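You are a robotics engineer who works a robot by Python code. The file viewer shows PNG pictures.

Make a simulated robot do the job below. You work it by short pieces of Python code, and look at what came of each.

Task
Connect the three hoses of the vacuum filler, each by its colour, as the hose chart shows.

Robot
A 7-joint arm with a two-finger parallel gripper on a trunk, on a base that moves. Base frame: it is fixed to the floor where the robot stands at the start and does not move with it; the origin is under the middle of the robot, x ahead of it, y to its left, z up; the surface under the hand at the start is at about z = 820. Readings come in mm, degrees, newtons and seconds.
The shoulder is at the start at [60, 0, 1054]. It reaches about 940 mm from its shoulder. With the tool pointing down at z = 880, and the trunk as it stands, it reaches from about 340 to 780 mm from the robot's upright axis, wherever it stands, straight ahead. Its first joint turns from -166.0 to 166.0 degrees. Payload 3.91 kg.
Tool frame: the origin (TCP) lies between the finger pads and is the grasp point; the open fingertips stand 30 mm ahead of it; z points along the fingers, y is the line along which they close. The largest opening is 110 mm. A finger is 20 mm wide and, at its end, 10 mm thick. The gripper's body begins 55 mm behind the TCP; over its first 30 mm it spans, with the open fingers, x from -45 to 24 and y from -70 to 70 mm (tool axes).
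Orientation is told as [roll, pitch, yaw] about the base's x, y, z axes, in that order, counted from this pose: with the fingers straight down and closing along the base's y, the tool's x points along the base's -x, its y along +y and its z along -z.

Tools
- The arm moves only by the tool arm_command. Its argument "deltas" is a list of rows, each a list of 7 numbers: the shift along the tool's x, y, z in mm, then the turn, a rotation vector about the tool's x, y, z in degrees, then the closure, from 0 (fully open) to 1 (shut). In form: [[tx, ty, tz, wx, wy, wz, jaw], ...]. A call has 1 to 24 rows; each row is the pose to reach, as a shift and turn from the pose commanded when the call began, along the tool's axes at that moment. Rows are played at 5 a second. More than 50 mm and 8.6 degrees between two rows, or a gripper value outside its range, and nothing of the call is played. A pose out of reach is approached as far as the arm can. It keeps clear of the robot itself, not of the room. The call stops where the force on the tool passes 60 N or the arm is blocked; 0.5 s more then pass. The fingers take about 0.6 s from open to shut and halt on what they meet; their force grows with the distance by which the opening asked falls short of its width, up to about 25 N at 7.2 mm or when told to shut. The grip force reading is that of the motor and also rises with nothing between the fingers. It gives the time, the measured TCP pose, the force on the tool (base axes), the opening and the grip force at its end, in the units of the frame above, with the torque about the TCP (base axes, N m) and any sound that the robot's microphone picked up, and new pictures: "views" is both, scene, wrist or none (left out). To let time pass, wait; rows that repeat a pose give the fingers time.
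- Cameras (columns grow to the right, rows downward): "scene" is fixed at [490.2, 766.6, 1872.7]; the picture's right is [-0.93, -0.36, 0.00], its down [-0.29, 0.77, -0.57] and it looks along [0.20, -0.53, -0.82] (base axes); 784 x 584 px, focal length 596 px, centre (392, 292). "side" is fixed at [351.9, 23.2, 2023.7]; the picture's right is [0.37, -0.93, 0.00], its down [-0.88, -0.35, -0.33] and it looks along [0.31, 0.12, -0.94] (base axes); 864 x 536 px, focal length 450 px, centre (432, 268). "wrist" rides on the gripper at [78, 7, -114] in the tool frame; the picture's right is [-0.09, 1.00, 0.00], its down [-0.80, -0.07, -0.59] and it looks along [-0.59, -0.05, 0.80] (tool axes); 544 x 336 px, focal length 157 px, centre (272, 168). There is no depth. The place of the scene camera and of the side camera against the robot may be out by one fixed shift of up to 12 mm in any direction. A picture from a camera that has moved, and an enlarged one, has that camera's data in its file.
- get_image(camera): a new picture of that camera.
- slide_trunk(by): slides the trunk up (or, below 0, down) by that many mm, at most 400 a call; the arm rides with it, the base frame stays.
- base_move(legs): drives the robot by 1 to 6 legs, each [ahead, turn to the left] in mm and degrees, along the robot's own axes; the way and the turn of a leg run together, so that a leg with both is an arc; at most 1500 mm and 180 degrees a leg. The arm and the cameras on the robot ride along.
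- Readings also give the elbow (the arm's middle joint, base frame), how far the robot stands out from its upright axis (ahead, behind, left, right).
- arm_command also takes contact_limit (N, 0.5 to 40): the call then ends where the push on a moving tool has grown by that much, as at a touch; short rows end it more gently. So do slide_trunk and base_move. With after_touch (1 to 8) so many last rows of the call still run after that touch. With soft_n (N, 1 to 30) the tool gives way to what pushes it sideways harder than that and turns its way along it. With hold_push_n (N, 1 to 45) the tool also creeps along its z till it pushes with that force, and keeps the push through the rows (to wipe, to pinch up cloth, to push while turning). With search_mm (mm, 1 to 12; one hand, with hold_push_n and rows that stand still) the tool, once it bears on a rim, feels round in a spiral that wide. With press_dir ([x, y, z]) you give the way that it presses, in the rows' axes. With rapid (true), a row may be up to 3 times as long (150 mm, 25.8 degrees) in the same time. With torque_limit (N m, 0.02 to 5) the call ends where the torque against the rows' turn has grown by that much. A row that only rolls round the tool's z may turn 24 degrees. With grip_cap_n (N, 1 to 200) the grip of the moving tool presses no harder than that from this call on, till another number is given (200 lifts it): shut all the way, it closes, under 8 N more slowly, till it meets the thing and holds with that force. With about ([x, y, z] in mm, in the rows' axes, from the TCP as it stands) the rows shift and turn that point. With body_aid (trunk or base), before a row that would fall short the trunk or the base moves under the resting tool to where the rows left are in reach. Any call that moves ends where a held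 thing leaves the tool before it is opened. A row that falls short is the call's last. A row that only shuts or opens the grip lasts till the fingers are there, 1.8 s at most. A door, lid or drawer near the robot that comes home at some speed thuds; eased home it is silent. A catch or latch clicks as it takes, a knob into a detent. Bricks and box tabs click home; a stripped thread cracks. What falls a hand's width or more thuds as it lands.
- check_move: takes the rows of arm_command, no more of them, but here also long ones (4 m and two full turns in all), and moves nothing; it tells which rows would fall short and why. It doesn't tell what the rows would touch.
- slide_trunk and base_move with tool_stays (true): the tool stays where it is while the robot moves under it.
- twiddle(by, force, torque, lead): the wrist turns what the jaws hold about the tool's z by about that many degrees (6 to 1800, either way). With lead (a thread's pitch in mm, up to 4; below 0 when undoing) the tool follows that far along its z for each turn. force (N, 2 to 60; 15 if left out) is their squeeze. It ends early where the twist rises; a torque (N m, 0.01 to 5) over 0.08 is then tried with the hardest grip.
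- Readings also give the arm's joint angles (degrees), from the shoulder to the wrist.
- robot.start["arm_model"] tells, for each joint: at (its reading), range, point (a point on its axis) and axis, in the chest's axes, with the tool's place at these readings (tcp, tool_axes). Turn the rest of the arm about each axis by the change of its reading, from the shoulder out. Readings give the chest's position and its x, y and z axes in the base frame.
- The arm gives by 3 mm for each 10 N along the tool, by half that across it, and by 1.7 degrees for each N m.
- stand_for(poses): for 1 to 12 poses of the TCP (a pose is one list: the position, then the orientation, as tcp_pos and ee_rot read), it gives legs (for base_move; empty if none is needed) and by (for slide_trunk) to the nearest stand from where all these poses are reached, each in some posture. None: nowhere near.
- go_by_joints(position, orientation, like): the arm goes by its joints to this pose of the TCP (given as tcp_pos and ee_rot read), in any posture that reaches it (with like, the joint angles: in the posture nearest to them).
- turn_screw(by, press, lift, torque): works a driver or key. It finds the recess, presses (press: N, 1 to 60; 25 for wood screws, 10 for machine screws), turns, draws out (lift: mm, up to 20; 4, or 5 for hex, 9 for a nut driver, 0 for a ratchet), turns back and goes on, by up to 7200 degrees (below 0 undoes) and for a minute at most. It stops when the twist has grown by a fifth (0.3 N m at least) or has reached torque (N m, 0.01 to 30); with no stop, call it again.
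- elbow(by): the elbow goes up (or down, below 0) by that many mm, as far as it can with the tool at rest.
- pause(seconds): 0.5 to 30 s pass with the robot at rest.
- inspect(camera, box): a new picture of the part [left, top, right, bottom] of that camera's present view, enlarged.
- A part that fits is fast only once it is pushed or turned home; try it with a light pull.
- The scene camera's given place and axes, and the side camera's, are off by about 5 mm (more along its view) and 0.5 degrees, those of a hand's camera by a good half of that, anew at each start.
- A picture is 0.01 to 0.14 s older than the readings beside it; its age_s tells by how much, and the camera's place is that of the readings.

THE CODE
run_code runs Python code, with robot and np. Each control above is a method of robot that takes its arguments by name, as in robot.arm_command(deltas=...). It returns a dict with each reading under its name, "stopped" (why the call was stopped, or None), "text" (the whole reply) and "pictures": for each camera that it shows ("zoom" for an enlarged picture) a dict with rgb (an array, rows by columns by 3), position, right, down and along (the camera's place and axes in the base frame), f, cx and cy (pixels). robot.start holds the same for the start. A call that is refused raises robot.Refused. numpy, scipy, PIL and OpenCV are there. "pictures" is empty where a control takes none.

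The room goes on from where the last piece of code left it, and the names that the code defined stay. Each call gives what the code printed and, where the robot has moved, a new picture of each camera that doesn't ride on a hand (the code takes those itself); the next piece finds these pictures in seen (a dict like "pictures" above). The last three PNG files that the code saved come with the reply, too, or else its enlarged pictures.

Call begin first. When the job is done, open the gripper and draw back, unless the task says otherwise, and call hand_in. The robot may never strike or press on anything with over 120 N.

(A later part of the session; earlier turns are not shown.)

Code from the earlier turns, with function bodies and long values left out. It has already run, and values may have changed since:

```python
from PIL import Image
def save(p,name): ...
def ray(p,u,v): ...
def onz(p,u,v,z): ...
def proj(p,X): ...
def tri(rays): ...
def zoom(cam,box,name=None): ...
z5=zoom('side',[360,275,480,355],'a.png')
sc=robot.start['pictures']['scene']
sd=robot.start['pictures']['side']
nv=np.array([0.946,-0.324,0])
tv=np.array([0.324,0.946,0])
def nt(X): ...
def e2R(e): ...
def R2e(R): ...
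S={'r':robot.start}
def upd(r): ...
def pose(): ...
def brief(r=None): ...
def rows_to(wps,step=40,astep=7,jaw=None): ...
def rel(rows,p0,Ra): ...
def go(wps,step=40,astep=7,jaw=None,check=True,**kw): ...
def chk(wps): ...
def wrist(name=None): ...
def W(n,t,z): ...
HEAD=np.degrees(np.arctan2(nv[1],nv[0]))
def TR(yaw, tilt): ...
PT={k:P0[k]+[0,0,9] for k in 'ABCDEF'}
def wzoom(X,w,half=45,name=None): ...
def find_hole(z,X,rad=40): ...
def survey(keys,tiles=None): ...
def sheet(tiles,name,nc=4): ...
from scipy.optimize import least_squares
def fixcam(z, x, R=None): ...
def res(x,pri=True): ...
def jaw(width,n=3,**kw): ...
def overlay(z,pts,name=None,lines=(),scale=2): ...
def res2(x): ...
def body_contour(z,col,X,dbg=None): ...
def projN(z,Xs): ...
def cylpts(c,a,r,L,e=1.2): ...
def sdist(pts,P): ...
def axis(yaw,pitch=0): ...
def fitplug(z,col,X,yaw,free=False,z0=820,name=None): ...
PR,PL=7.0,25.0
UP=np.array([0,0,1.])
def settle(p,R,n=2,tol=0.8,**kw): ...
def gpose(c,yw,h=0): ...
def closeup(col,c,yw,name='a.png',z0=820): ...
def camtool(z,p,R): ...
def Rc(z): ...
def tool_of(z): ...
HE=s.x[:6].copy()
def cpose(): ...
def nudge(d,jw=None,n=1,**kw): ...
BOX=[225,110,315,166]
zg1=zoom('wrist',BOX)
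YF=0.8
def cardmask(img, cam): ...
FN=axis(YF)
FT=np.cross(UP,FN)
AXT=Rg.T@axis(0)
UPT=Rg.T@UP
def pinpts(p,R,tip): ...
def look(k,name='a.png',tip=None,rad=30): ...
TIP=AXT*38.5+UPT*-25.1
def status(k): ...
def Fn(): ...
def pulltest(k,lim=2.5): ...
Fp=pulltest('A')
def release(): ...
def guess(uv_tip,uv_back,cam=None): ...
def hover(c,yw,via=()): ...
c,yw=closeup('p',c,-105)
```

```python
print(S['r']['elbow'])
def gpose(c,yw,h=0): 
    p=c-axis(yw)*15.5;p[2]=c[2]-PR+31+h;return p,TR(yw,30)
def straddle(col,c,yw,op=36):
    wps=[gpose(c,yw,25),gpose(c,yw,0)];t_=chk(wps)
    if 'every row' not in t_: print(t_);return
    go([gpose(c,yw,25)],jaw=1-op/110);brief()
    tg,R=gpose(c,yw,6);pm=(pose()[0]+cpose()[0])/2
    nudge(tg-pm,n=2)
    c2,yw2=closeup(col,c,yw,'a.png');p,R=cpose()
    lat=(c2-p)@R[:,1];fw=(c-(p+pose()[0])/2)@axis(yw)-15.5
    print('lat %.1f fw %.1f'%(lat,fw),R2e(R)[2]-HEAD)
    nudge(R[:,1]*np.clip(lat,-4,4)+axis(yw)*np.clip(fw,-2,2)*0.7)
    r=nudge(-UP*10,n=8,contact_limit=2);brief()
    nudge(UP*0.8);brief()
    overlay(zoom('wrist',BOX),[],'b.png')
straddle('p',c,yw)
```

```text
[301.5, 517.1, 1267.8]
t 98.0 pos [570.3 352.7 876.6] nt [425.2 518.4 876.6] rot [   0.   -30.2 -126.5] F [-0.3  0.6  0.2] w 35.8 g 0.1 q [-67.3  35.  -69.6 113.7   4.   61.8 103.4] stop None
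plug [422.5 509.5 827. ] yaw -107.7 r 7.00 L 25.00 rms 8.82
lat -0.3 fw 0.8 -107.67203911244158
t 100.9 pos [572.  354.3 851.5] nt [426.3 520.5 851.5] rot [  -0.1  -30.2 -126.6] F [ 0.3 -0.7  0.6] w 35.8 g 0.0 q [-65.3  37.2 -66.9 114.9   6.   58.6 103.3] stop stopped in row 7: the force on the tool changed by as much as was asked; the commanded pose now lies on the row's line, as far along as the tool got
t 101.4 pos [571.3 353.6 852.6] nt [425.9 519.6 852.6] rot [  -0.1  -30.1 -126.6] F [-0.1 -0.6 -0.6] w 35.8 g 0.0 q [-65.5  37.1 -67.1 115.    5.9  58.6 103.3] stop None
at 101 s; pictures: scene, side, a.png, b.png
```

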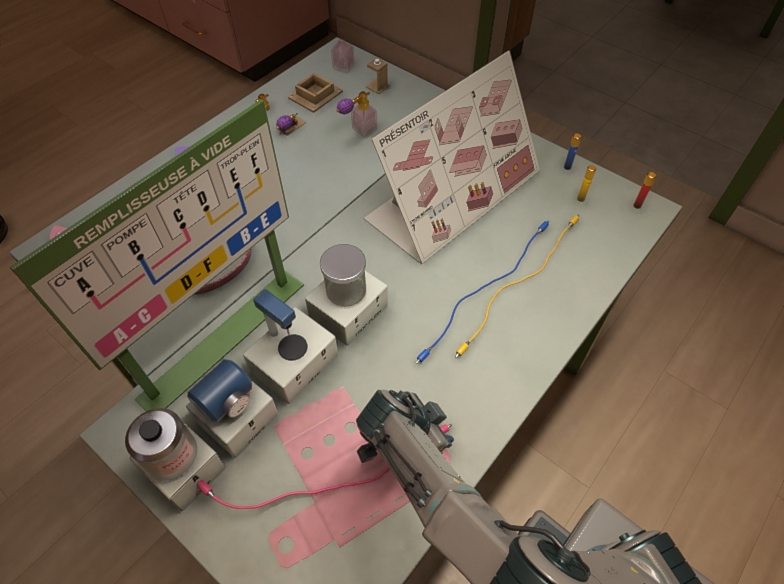

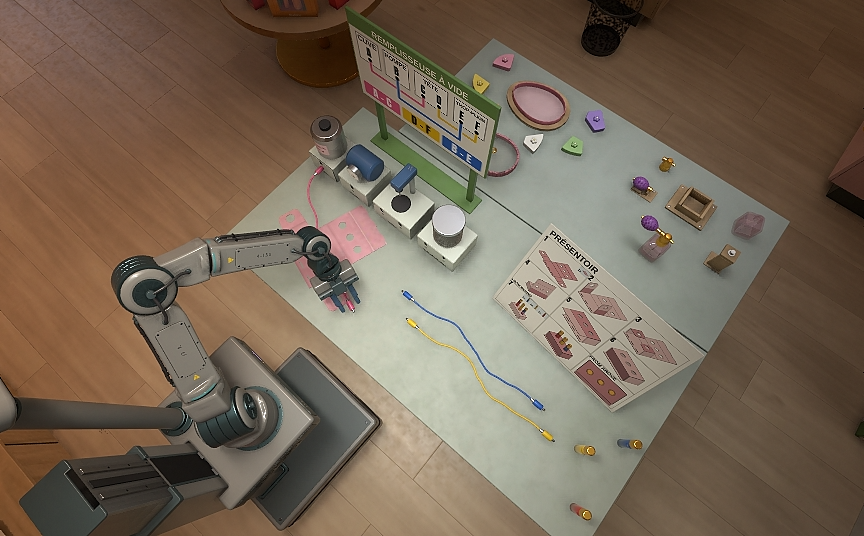

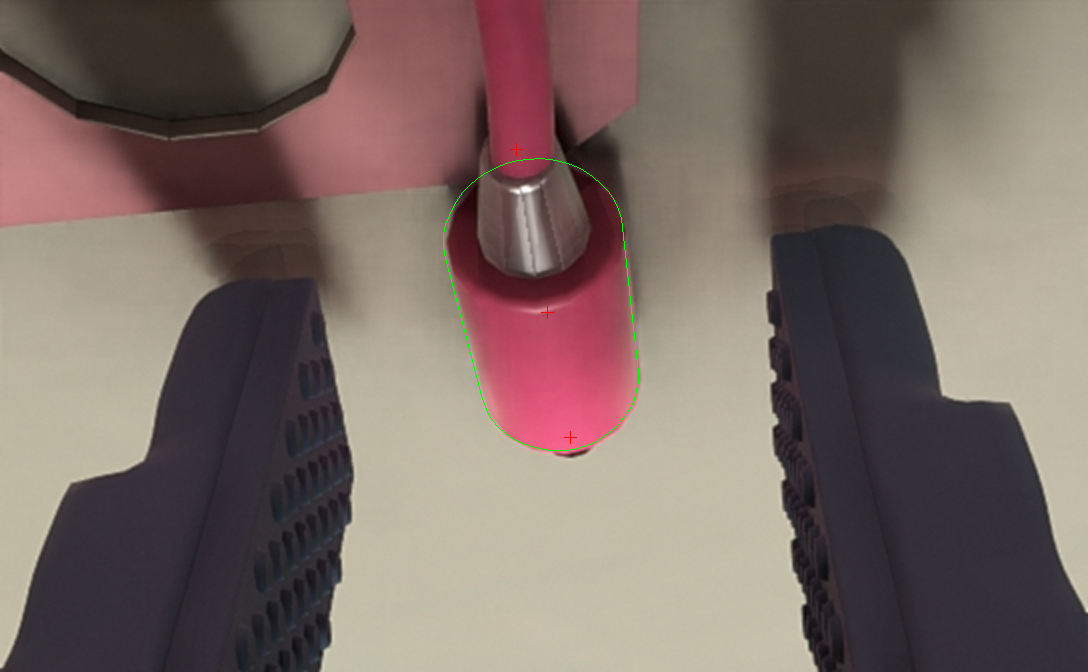

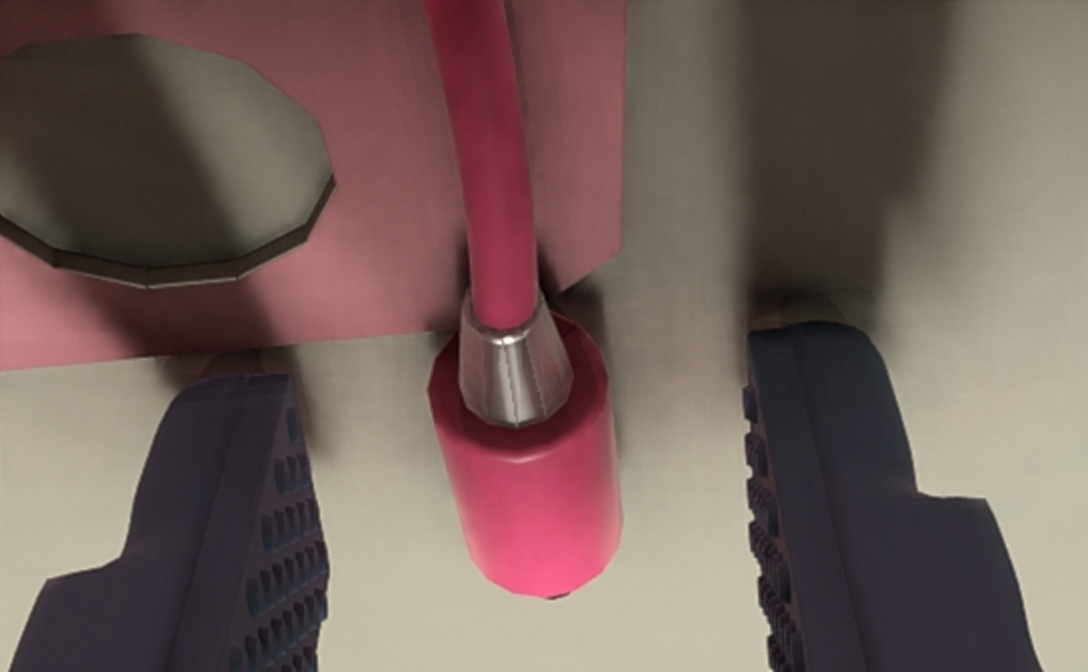

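```python
def grip():
    jaw(17,2);jaw(0,4);brief()
    nudge([0,0,40],n=4);brief()
def front(k,gap=18,tip=None):
    R=TR(YF,30);return PT[k]-FN*gap-R@(TIP if tip is None else tip),R
grip()
overlay(zoom('wrist',BOX),[],'b.png')
TIP=AXT*37.8+UPT*-25.9
r=go([(W(480,560,900),TR(-70,30)),(W(560,603,895),TR(-20,30)),front('C',22)],step=15,astep=5);brief()
e=look('C')
```

```text
t 103.4 pos [571.6 353.5 852.5] nt [426.2 519.6 852.5] rot [  -0.1  -30.2 -126.6] F [-0.5  0.3  0.7] w 12.7 g 24.9 q [-65.4  37.1 -67.1 115.    5.9  58.6 103.3] stop None
t 104.6 pos [570.7 353.7 890. ] nt [425.3 519.5 890. ] rot [  -0.1  -30.1 -126.6] F [ 0.3  0.2 -0.3] w 12.9 g 24.6 q [-68.1  33.8 -70.7 112.5   3.   63.8 103.4] stop None
t 109.7 pos [783.6 381.5 886.8] nt [617.7 614.8 886.8] rot [ -0.2 -30.  -18.1] F [0.1 0.5 0.3] w 13.0 g 24.9 q [-25.9  24.5 -17.6 101.7   5.4  25.1   5.4] stop None
hole [675.7 613.8 860.6] gap 20.3 lat -1.1 up -1.4 | by readings [20.3 -1.3 -2.1] [ -0.1 -30.  -18.2]
at 110 s; pictures: scene, side, b.png, a.png
```

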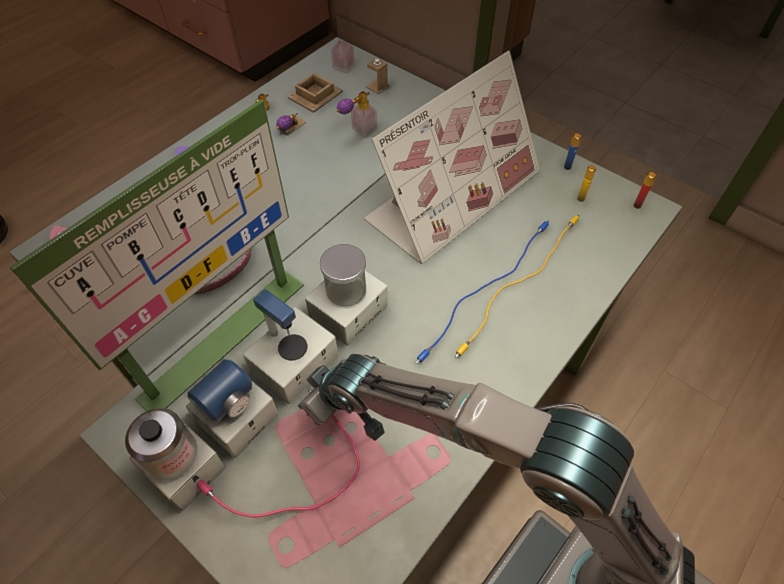

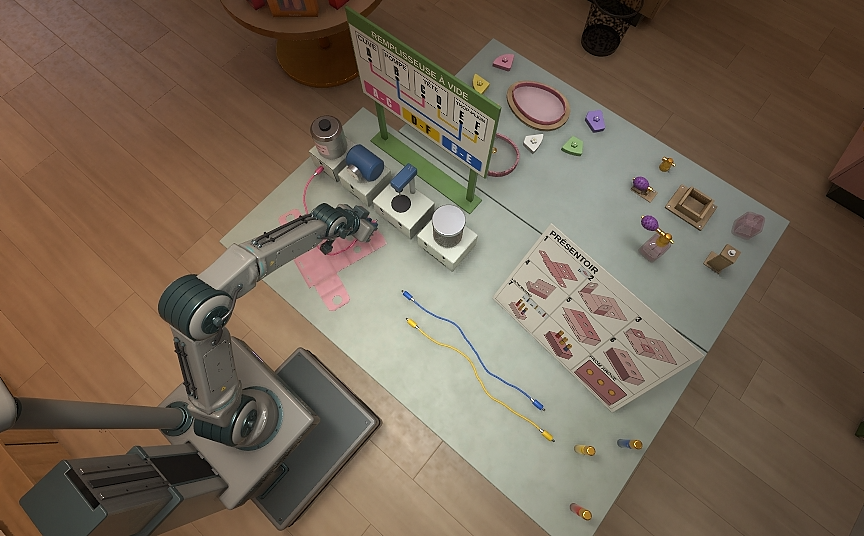

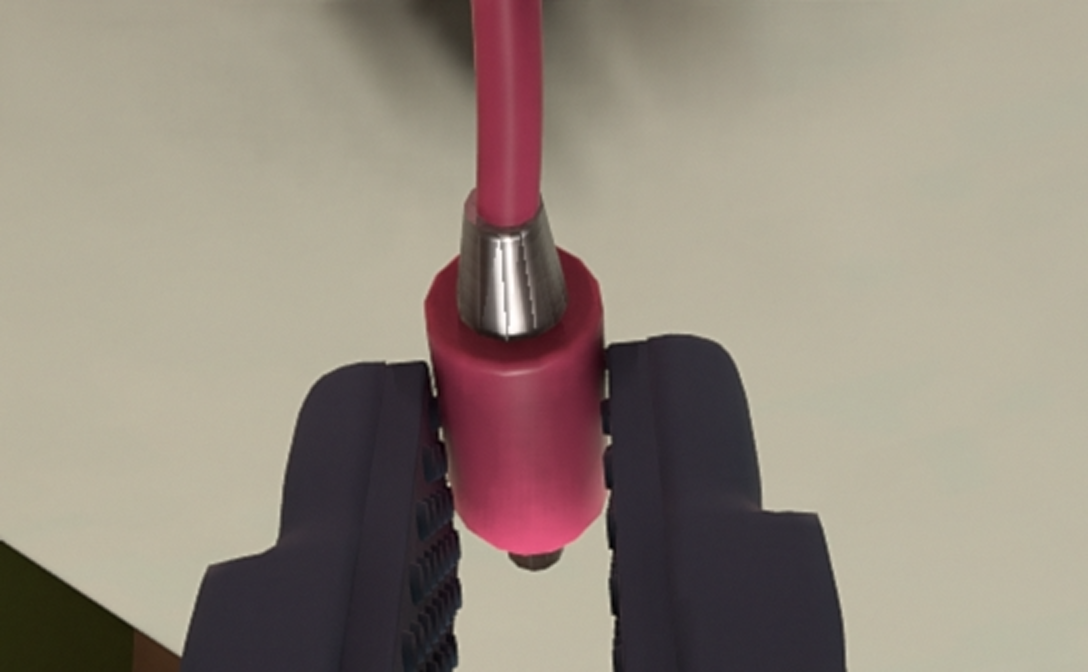

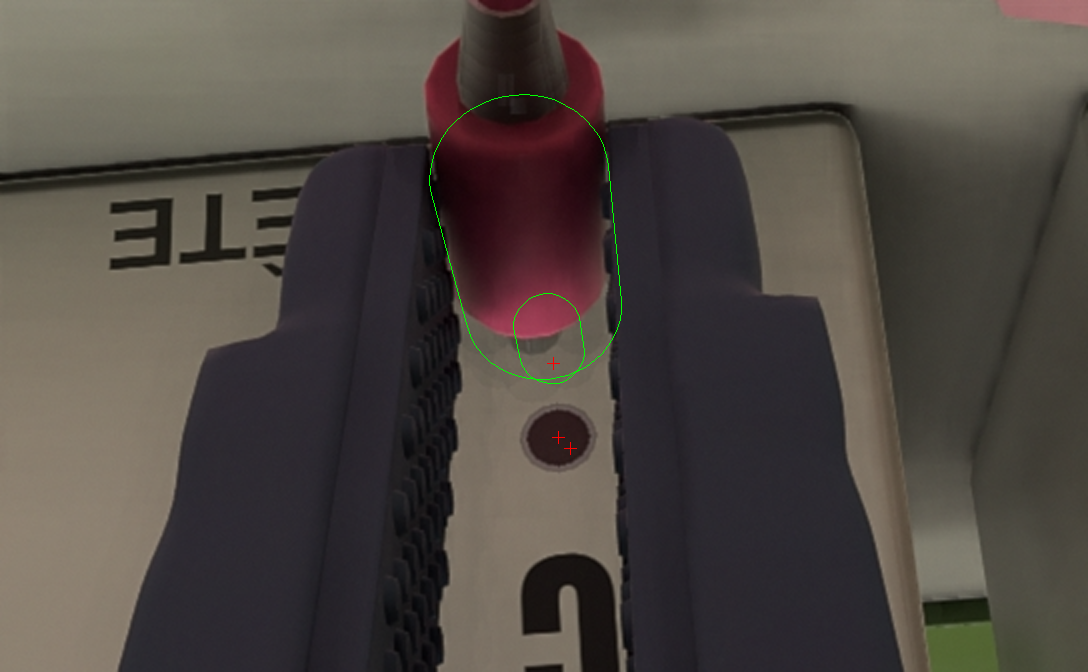

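```python
uv=proj(sd,PT['C']-FN*30);zs=zoom('side',[*(uv-[72,45]),*(uv+[72,45])])
def crop(z,X,name,h=90,sc_=5):
    u,v=proj(z,X).astype(int);c_=dict(z);c_['rgb']=np.ascontiguousarray(z['rgb'][v-h:v+h,u-h:u+h]);c_['cx']=z['cx']-(u-h);c_['cy']=z['cy']-(v-h)
    overlay(c_,[],name,scale=sc_);return c_
cs=crop(zs,PT['C']-FN*30,'a.png')
uv=proj(sc,PT['C']-FN*30);zc=zoom('scene',[*(uv-[65,48]),*(uv+[65,49])]);cc=crop(zc,PT['C']-FN*30,'b.png',h=150,sc_=3)
w=wrist();p,R=tool_of(w);zw=fixcam(zoom('wrist',BOX),HE,R);overlay(zw,[],'c.png')
```

```text
at 110 s; pictures: a.png, b.png, c.png
```

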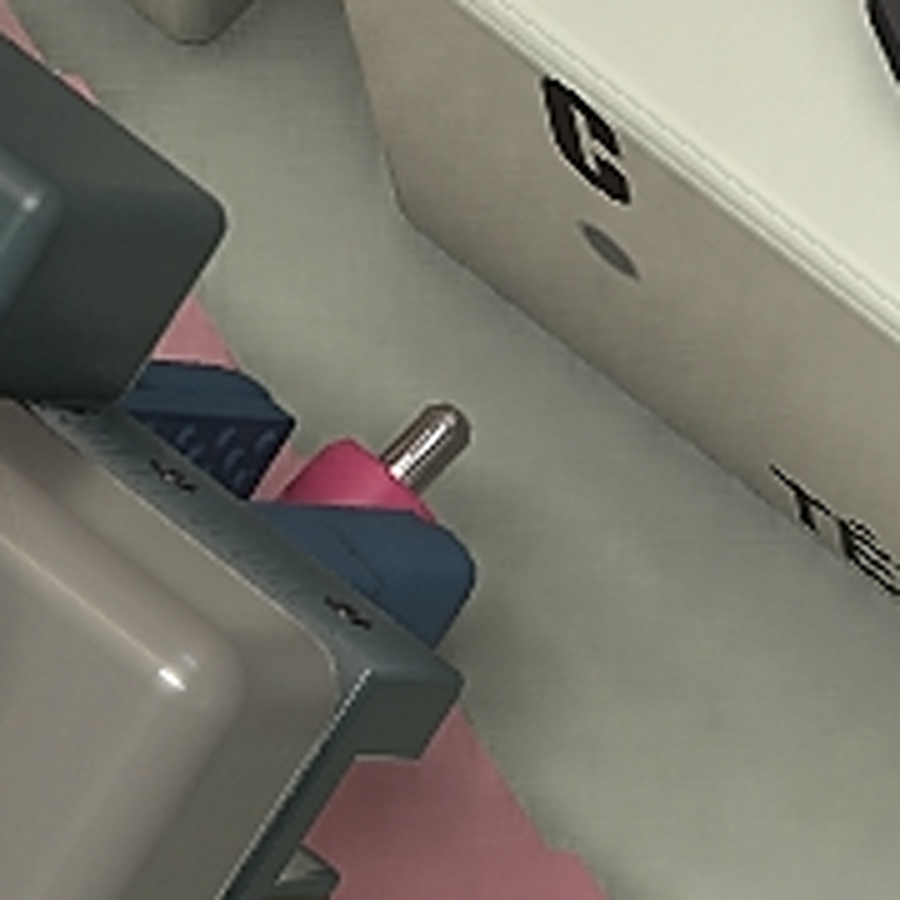

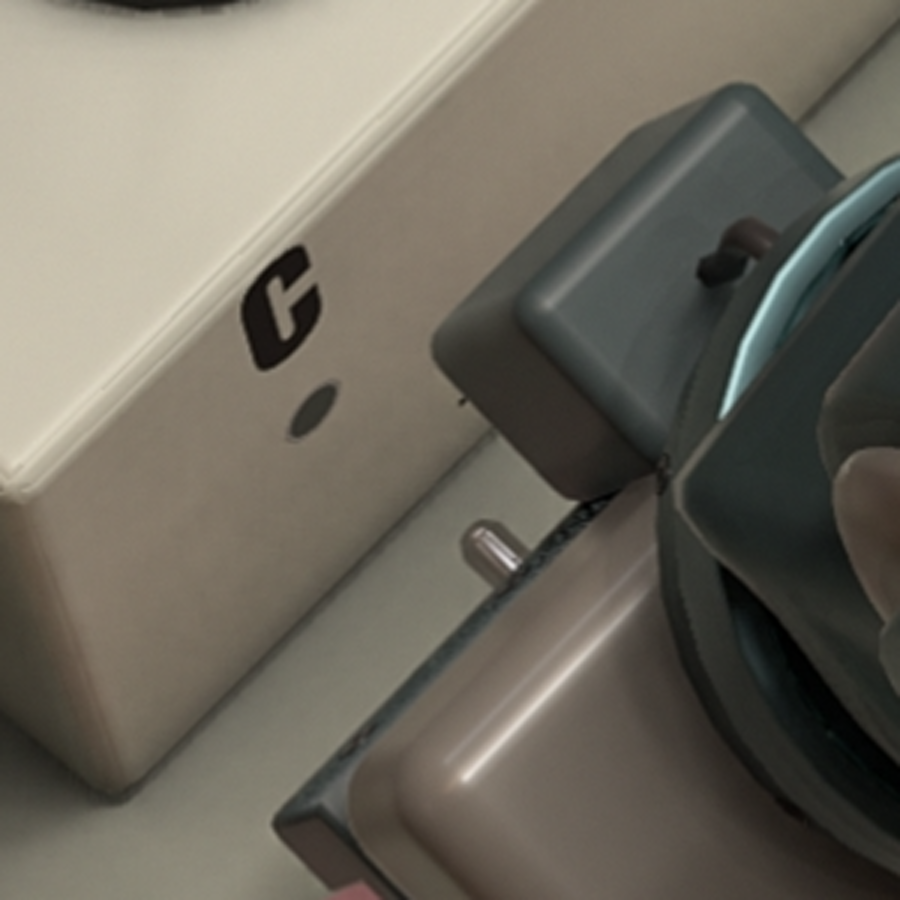

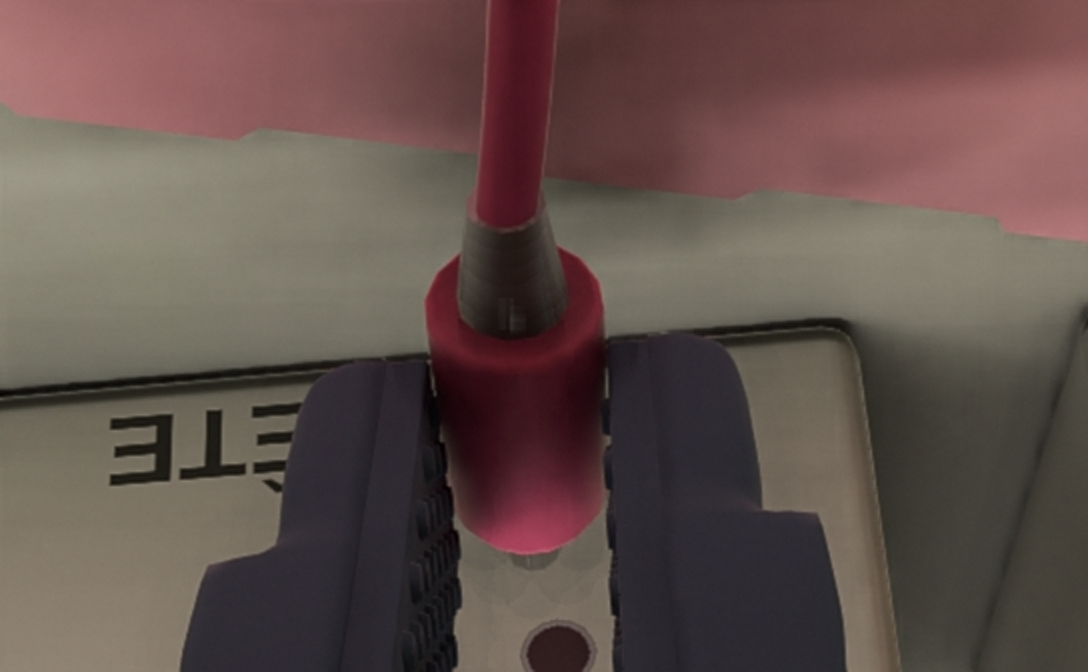

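```python
def fitheld(obs,k,p,R,prior=True):
    # obs: (camera, distance behind the tip, u, v, hole pixel or None)
    a0=R@AXT;u0=R@UPT;l0=np.cross(u0,a0)
    def un(x):
        q,y=np.radians(x[3:5]);a=a0*np.cos(q)*np.cos(y)+l0*np.cos(q)*np.sin(y)+u0*np.sin(q)
        return p+a0*x[0]+l0*x[1]+u0*x[2],a
    def f(x):
        T_,a=un(x);o=[]
        for z,d,u,v,h in obs:
            X=T_-a*d;e=proj(z,X)-[u,v]
            if h is not None:e-=proj(z,PT[k])-h
            o+=list(e*((X-z['position'])@z['along'])/z['f']*(1 if h is None else 0.5))
        return np.array(o)
    s=least_squares(f,[38,0,-25,0,0]);print('fw,lat,up,pitch,yaw',s.x,'res',s.fun)
    T_,a=un(s.x);return R.T@(T_-p),R.T@a
tip,ax=fitheld([(cs,3,445/5,430/5,np.array([609,250])/5),(cc,3,486/3,543/3,np.array([313,411])/3),(zw,3,267,270,None),(zw,35,257,154,None),(zw,45.5,253,102.5,None)],'C',p,R)
# the same for the first, level grasp
p1,R1=tool_of(zg1);z1f=fixcam(zg1,HE,R1)
for d,uv in((3,(278.5,289)),(35,(258,197.5)),(45.5,(248.5,157.5))):
    print(d,proj(z1f,p1+R1@(AXT*(38.5-d)-UPT*25.1)),uv)
```

```text
fw,lat,up,pitch,yaw [ 36.8  -1.7 -27.7   7.7  -3. ] res [-0.1 -0.1 -0.1  0.  -0.1  0.  -0.  -0.2  0.   0.2]
3 [276.1 288.1] (278.5, 289)
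35 [259.2 197.1] (258, 197.5)
45.5 [252.1 158.8] (248.5, 157.5)
at 110 s; pictures: none, as the robot has not moved
```

```python
go([(W(590,600,888),TR(0,30)),(W(575,525,885),TR(-15,30)),(W(575,525,866),TR(-15,30))],step=15);brief()
r=nudge(-UP*12,n=10,contact_limit=1.5);brief()
overlay(zoom('wrist',BOX),[],'a.png')
jaw(18,3);brief()
r=nudge(-UP*10,n=8,contact_limit=2);brief()
overlay(zoom('wrist',BOX),[],'b.png')
p,R=pose();uv=proj(sd,p+R@[0,0,30]);zs=zoom('side',[*(uv-[72,45]),*(uv+[72,45])]);cs=crop(zs,p+R@[0,0,30],'c.png')
```

```text
t 112.2 pos [712.4 309.3 865.8] nt [573.7 523.4 865.8] rot [  0.3 -29.7 -34. ] F [-1.1  0.1  0.1] w 13.0 g 25.1 q [-27.8  21.4 -27.3 112.6   2.2  19.6  16.5] stop None
t 114.4 pos [711.6 308.7 859. ] nt [573.2 522.6 859. ] rot [  0.3 -29.7 -34. ] F [ 0.6 -0.8  0. ] w 12.9 g 24.9 q [-27.4  21.9 -26.9 113.1   2.5  18.6  16.3] stop stopped in row 9: the force on the tool changed by as much as was asked; the commanded pose now lies on the row's line, as far along as the tool got
t 115.4 pos [712.1 308.7 859.5] nt [573.6 522.8 859.5] rot [  0.3 -29.7 -34. ] F [-0.4  0.9 -0.3] w 18.4 g 0.8 q [-27.4  22.  -26.9 113.    2.5  18.7  16.4] stop None
t 116.4 pos [711.8 308.7 859.2] nt [573.3 522.7 859.2] rot [  0.3 -29.7 -34. ] F [-0.3 -0.7  1.1] w 18.5 g 0.4 q [-27.5  22.  -26.9 113.    2.5  18.7  16.4] stop stopped in row 2: the force on the tool changed by as much as was asked; the commanded pose now lies on the row's line, as far along as the tool got
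at 116 s; pictures: scene, side, a.png, b.png, c.png
```

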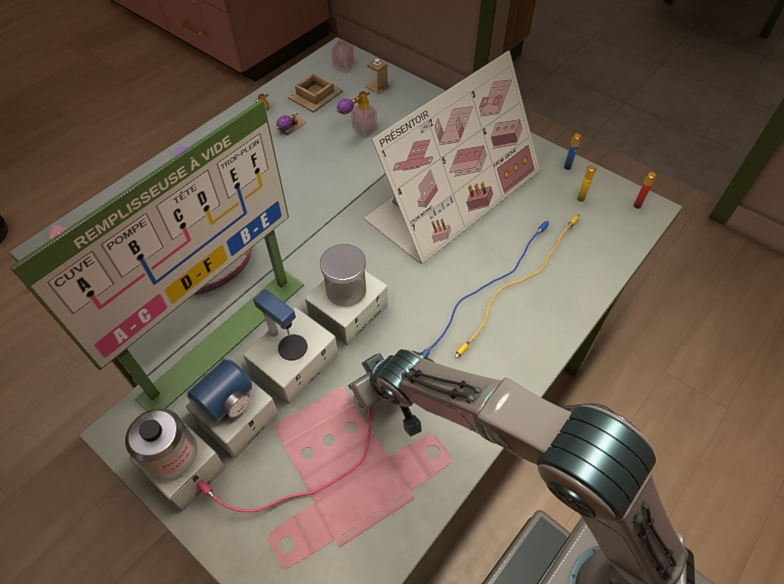

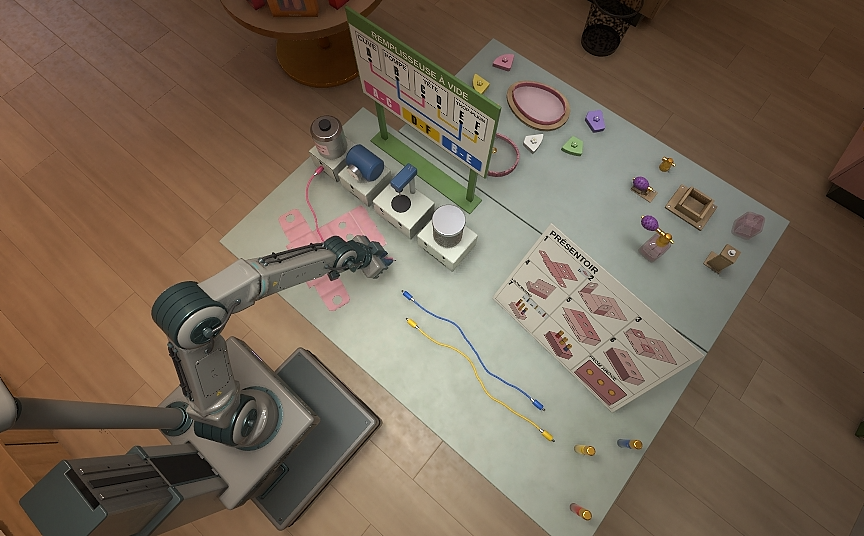

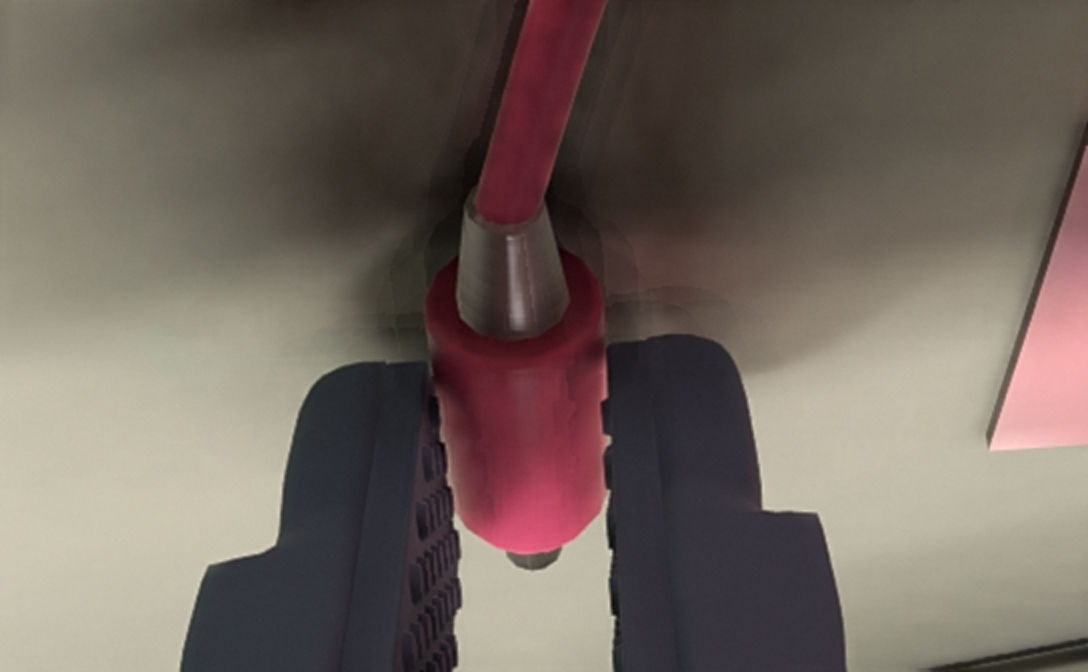

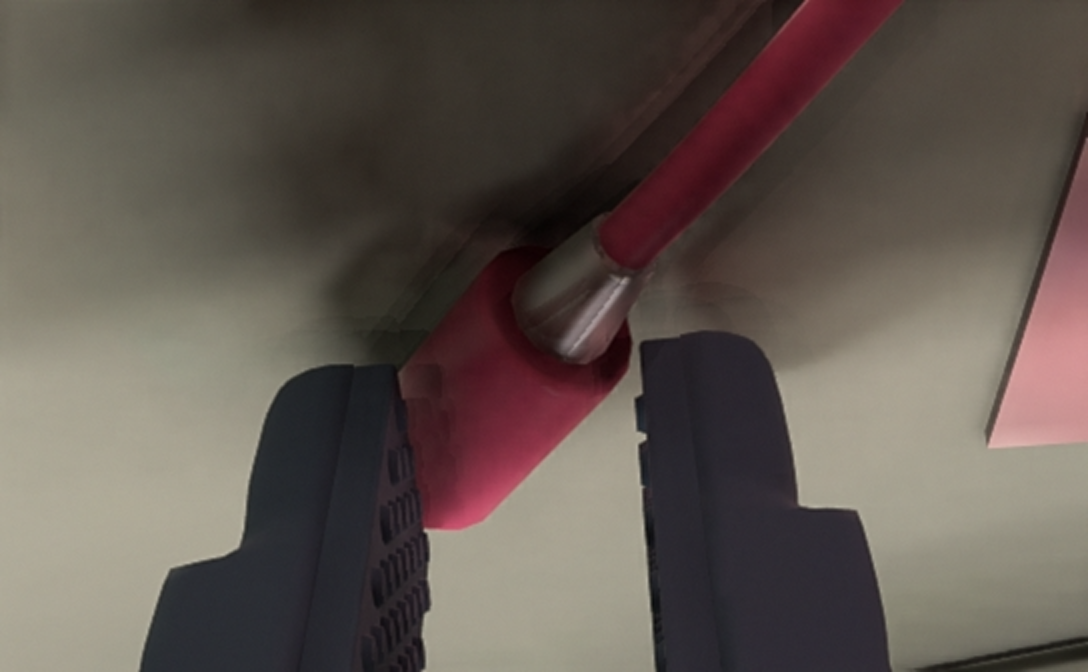

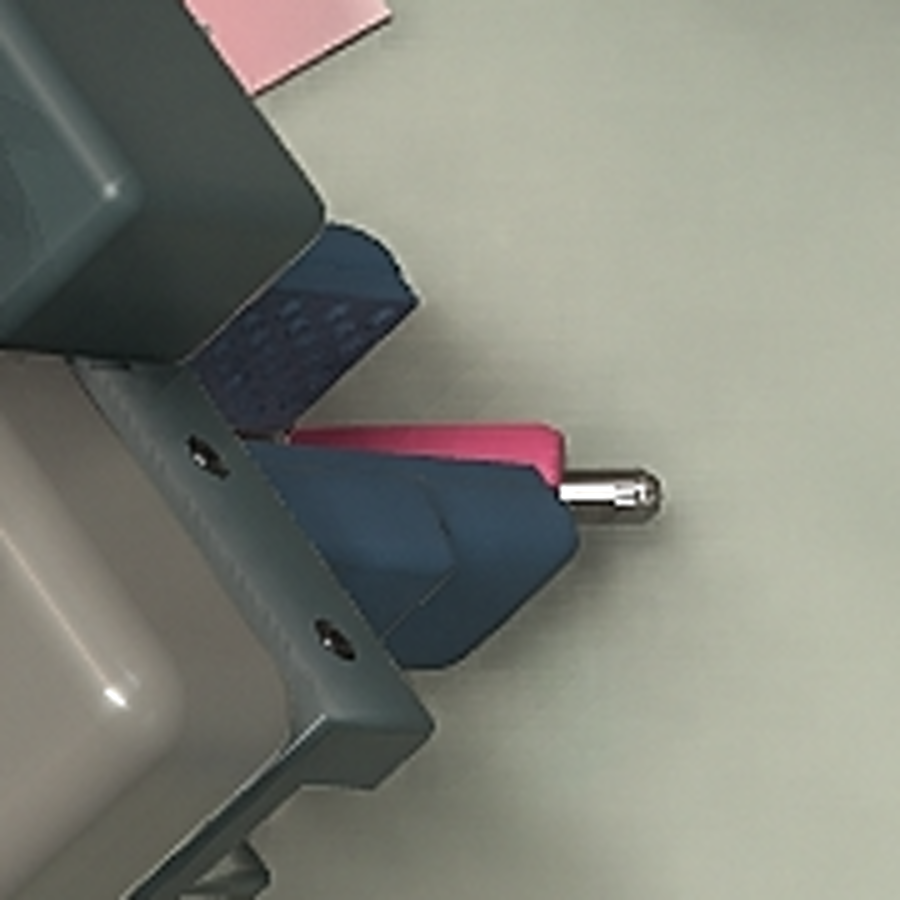

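```python
nudge(UP*25,n=3);jaw(60,2)
c=W(585,515,827);hover(c,-50)
w=fixcam(wrist('c.png'),HE)
c,yw=closeup('p',c,-50,'a.png')
```

```text
every row is in reach
t 120.1 pos [736.4 253.3 905.3] nt [614.6 478.2 905.3] rot [  0.3  -5.4 -69. ] F [ 0.2  0.7 -0.5] w 60.4 g 0.0 q [-18.   35.1 -30.4  79.8  14.8  65.5  36.1] stop None
plug [585.6 515.4 827. ] yaw -50.9 r 7.00 L 25.00 rms 1.91
at 120 s; pictures: scene, side, c.png, a.png
```

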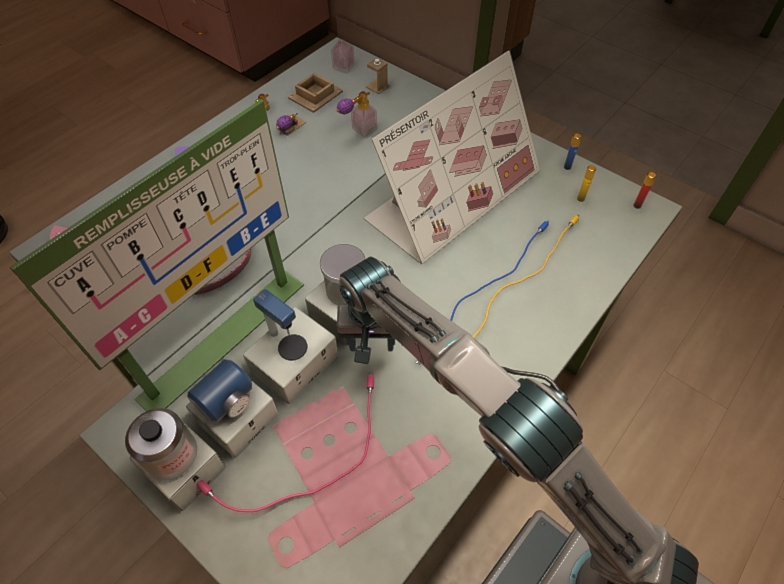

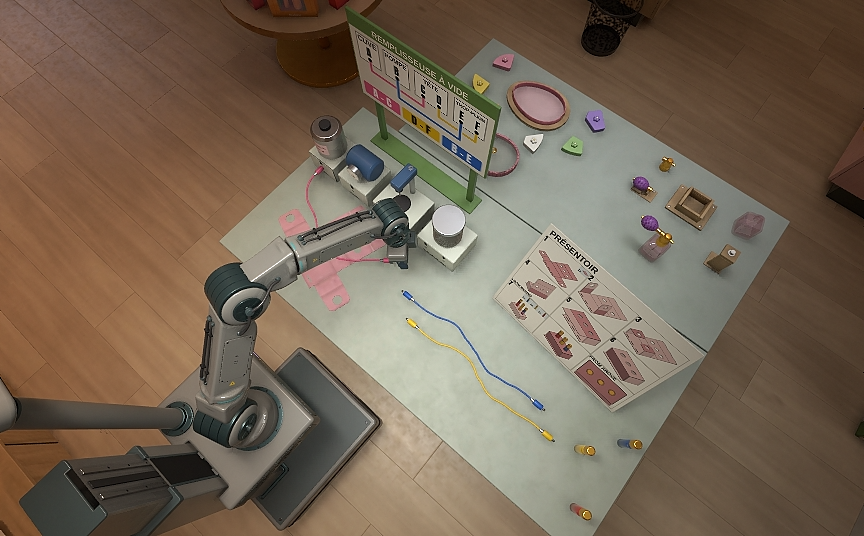

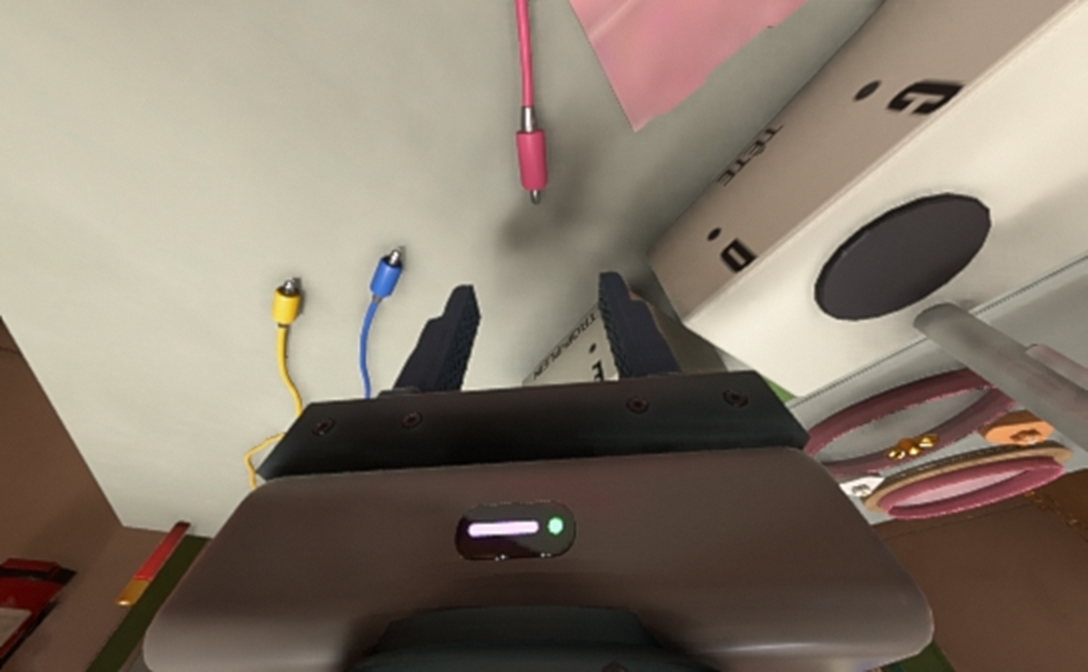

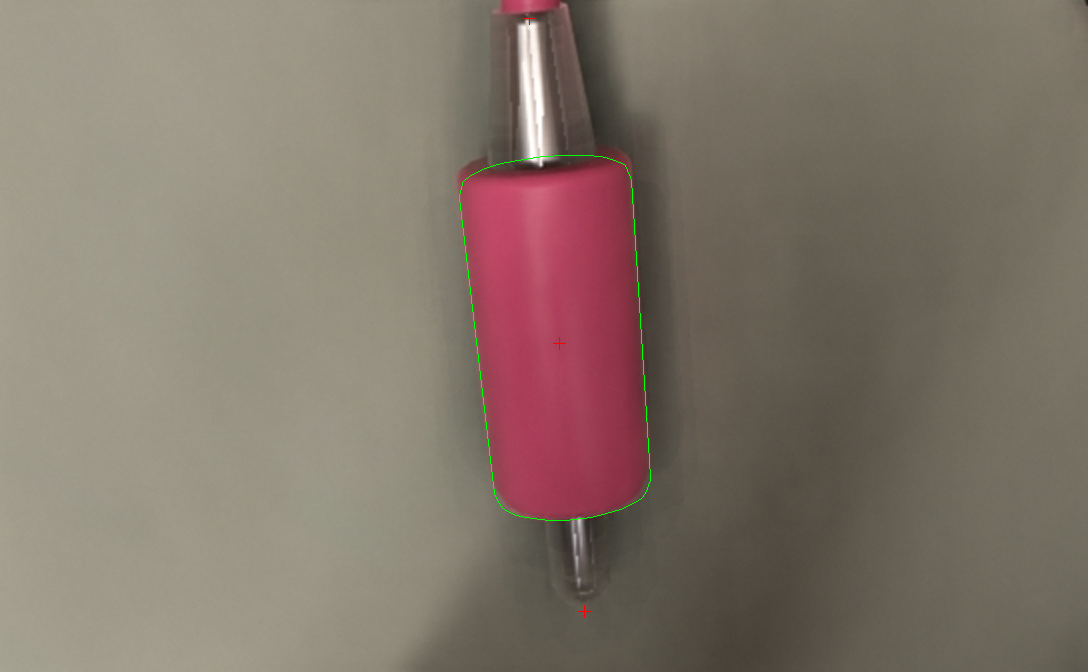

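```python
def straddle(col,c,yw,op=34,fwd=14.5):
    wps=[gpose(c,yw,25),gpose(c,yw,0)];t_=chk(wps)
    if 'every row' not in t_: print(t_);return
    go([gpose(c,yw,25)],jaw=1-op/110);brief()
    tg,R=gpose(c,yw,6);pm=(pose()[0]+cpose()[0])/2
    nudge(tg-pm,n=2)
    c2,yw2=closeup(col,c,yw,None);p,R=cpose()
    lat=(c2-p)@R[:,1];fw=(c-(p+pose()[0])/2)@axis(yw)-fwd
    print('lat %.1f fw %.1f'%(lat,fw),R2e(R)[2]-HEAD)
    nudge(R[:,1]*np.clip(lat,-4,4)+axis(yw)*np.clip(fw,-3,3)*0.8)
    r=nudge(-UP*10,n=8,contact_limit=2.5);brief()
    return zoom('wrist',BOX)
def grip(zpre):
    jaw(17,2);jaw(0,4,);brief();za=zoom('wrist',BOX)
    nudge([0,0,6],n=2);zb=zoom('wrist',BOX)
    nudge([0,0,30],n=4);brief();zc=zoom('wrist',BOX)
    Image.fromarray(np.vstack([np.hstack([q['rgb'] for q in(zpre,za)]),np.hstack([q['rgb'] for q in(zb,zc)])])).save('b.png')
    return zc
nudge(-axis(yw)*40,n=2)
zp=straddle('p',c,yw)
zh=grip(zp)
```

```text
t 122.1 pos [714.  311.6 877.4] nt [574.5 526.1 877.4] rot [  0.  -29.7 -69.9] F [-0.2 -0.6 -0.5] w 34.4 g 0.1 q [-45.3  30.3 -44.7 103.4  -6.4  37.5  62.1] stop None
plug [583.4 518.  827. ] yaw -49.7 r 7.00 L 25.00 rms 9.18
lat -0.7 fw 3.2 -50.880936863768326
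t 125.5 pos [717.1 311.9 851.5] nt [577.3 527.4 851.5] rot [  0.  -29.6 -69.9] F [ 0.3 -0.3  0.2] w 34.4 g 0.2 q [-44.2  32.7 -43.5 104.5  -5.4  34.3  62.5] stop stopped in row 7: the force on the tool changed by as much as was asked; the commanded pose now lies on the row's line, as far along as the tool got
t 127.5 pos [716.5 311.4 850.2] nt [576.9 526.7 850.2] rot [  0.  -29.6 -69.9] F [0.1 0.5 0.4] w 12.5 g 25.1 q [-44.3  32.7 -43.6 104.6  -5.5  34.2  62.5] stop None
t 129.4 pos [717.5 312.8 887. ] nt [577.4 528.4 887. ] rot [  0.  -29.6 -69.9] F [-0.5 -0.5 -0.4] w 12.5 g 24.7 q [-45.3  29.7 -44.7 102.3  -6.6  39.   61.9] stop None
at 129 s; pictures: scene, side, b.png
```

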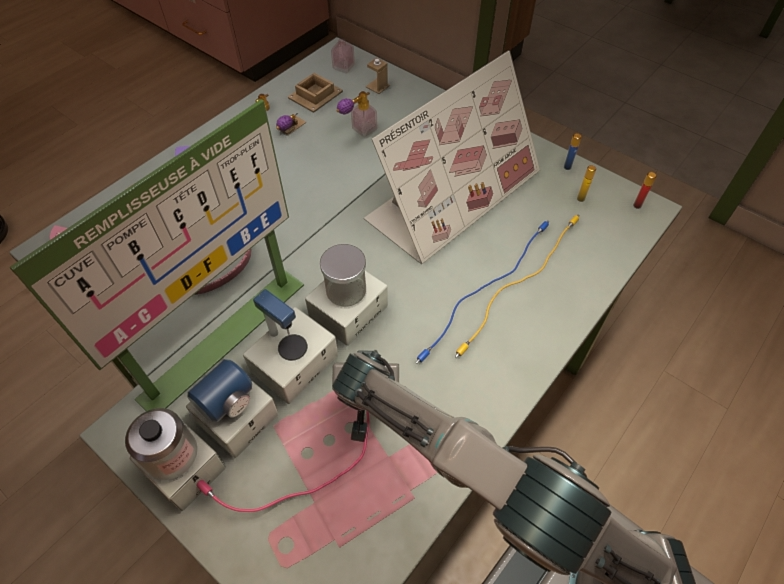

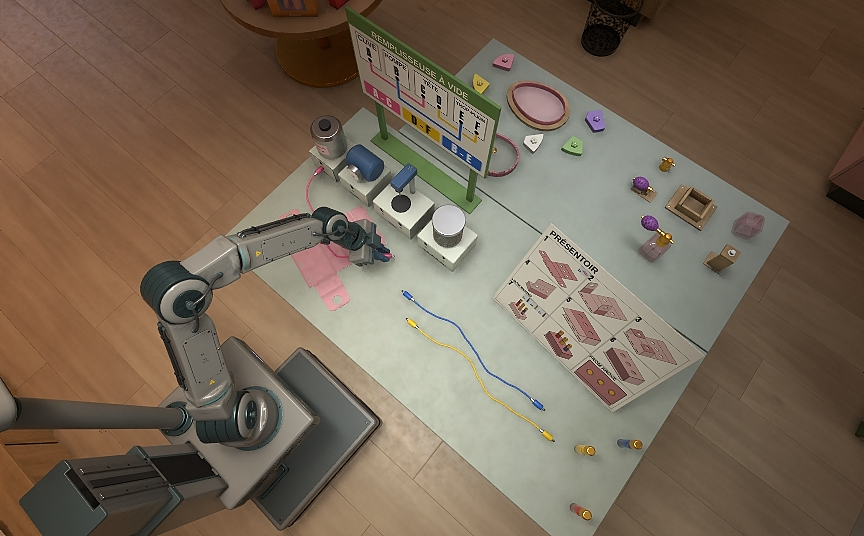

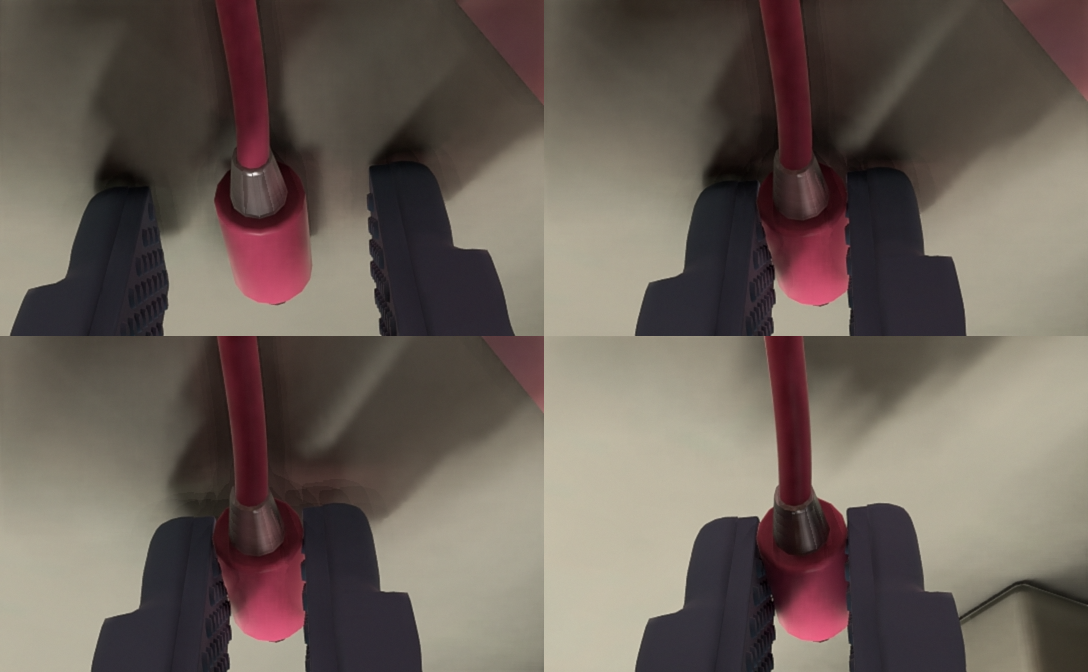

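```python
TIP=AXT*37.2+UPT*-24.2
r=go([(W(590,590,890),TR(-15,30)),front('C',22)],step=15,astep=5);brief()
e=look('C','a.png')
nudge(FN*(e[0]-12)+FT*e[1]+UP*e[2],n=2)
e=look('C','b.png')
def sideview(k,name='c.png'):
    uv=proj(sd,PT[k]-FN*20);zs=zoom('side',[*(uv-[72,45]),*(uv+[72,45])]);cs=crop(zs,PT[k]-FN*15,name,h=70,sc_=5)
    print('per mm (n,t,z):',[5*(proj(cs,PT[k]+d)-proj(cs,PT[k])) for d in(FN,FT,UP)]);return cs
cs=sideview('C')
```

```text
t 132.3 pos [780.7 379.3 883.8] nt [615.6 611.8 883.8] rot [ -0.1 -30.  -17.7] F [-0.3 -0.7 -0.4] w 12.5 g 25.1 q [-21.8  24.  -12.5 102.4   0.7  24.4   8.7] stop None
hole not seen
hole [675.7 613.7 859.9] gap 23.5 lat 0.2 up -0.5 | by readings [23.5  0.2 -0.5] [ -0.1 -30.  -17.6]
hole not seen
hole [675.7 613.7 859.9] gap 12.5 lat 1.6 up 0.9 | by readings [12.5  1.6  0.9] [ -0.  -29.9 -17.8]
per mm (n,t,z): [array([ 6.9, -7.2]), array([-7.8, -6. ]), array([-1. , -4.7])]
at 133 s; pictures: scene, side, a.png, b.png, c.png
```

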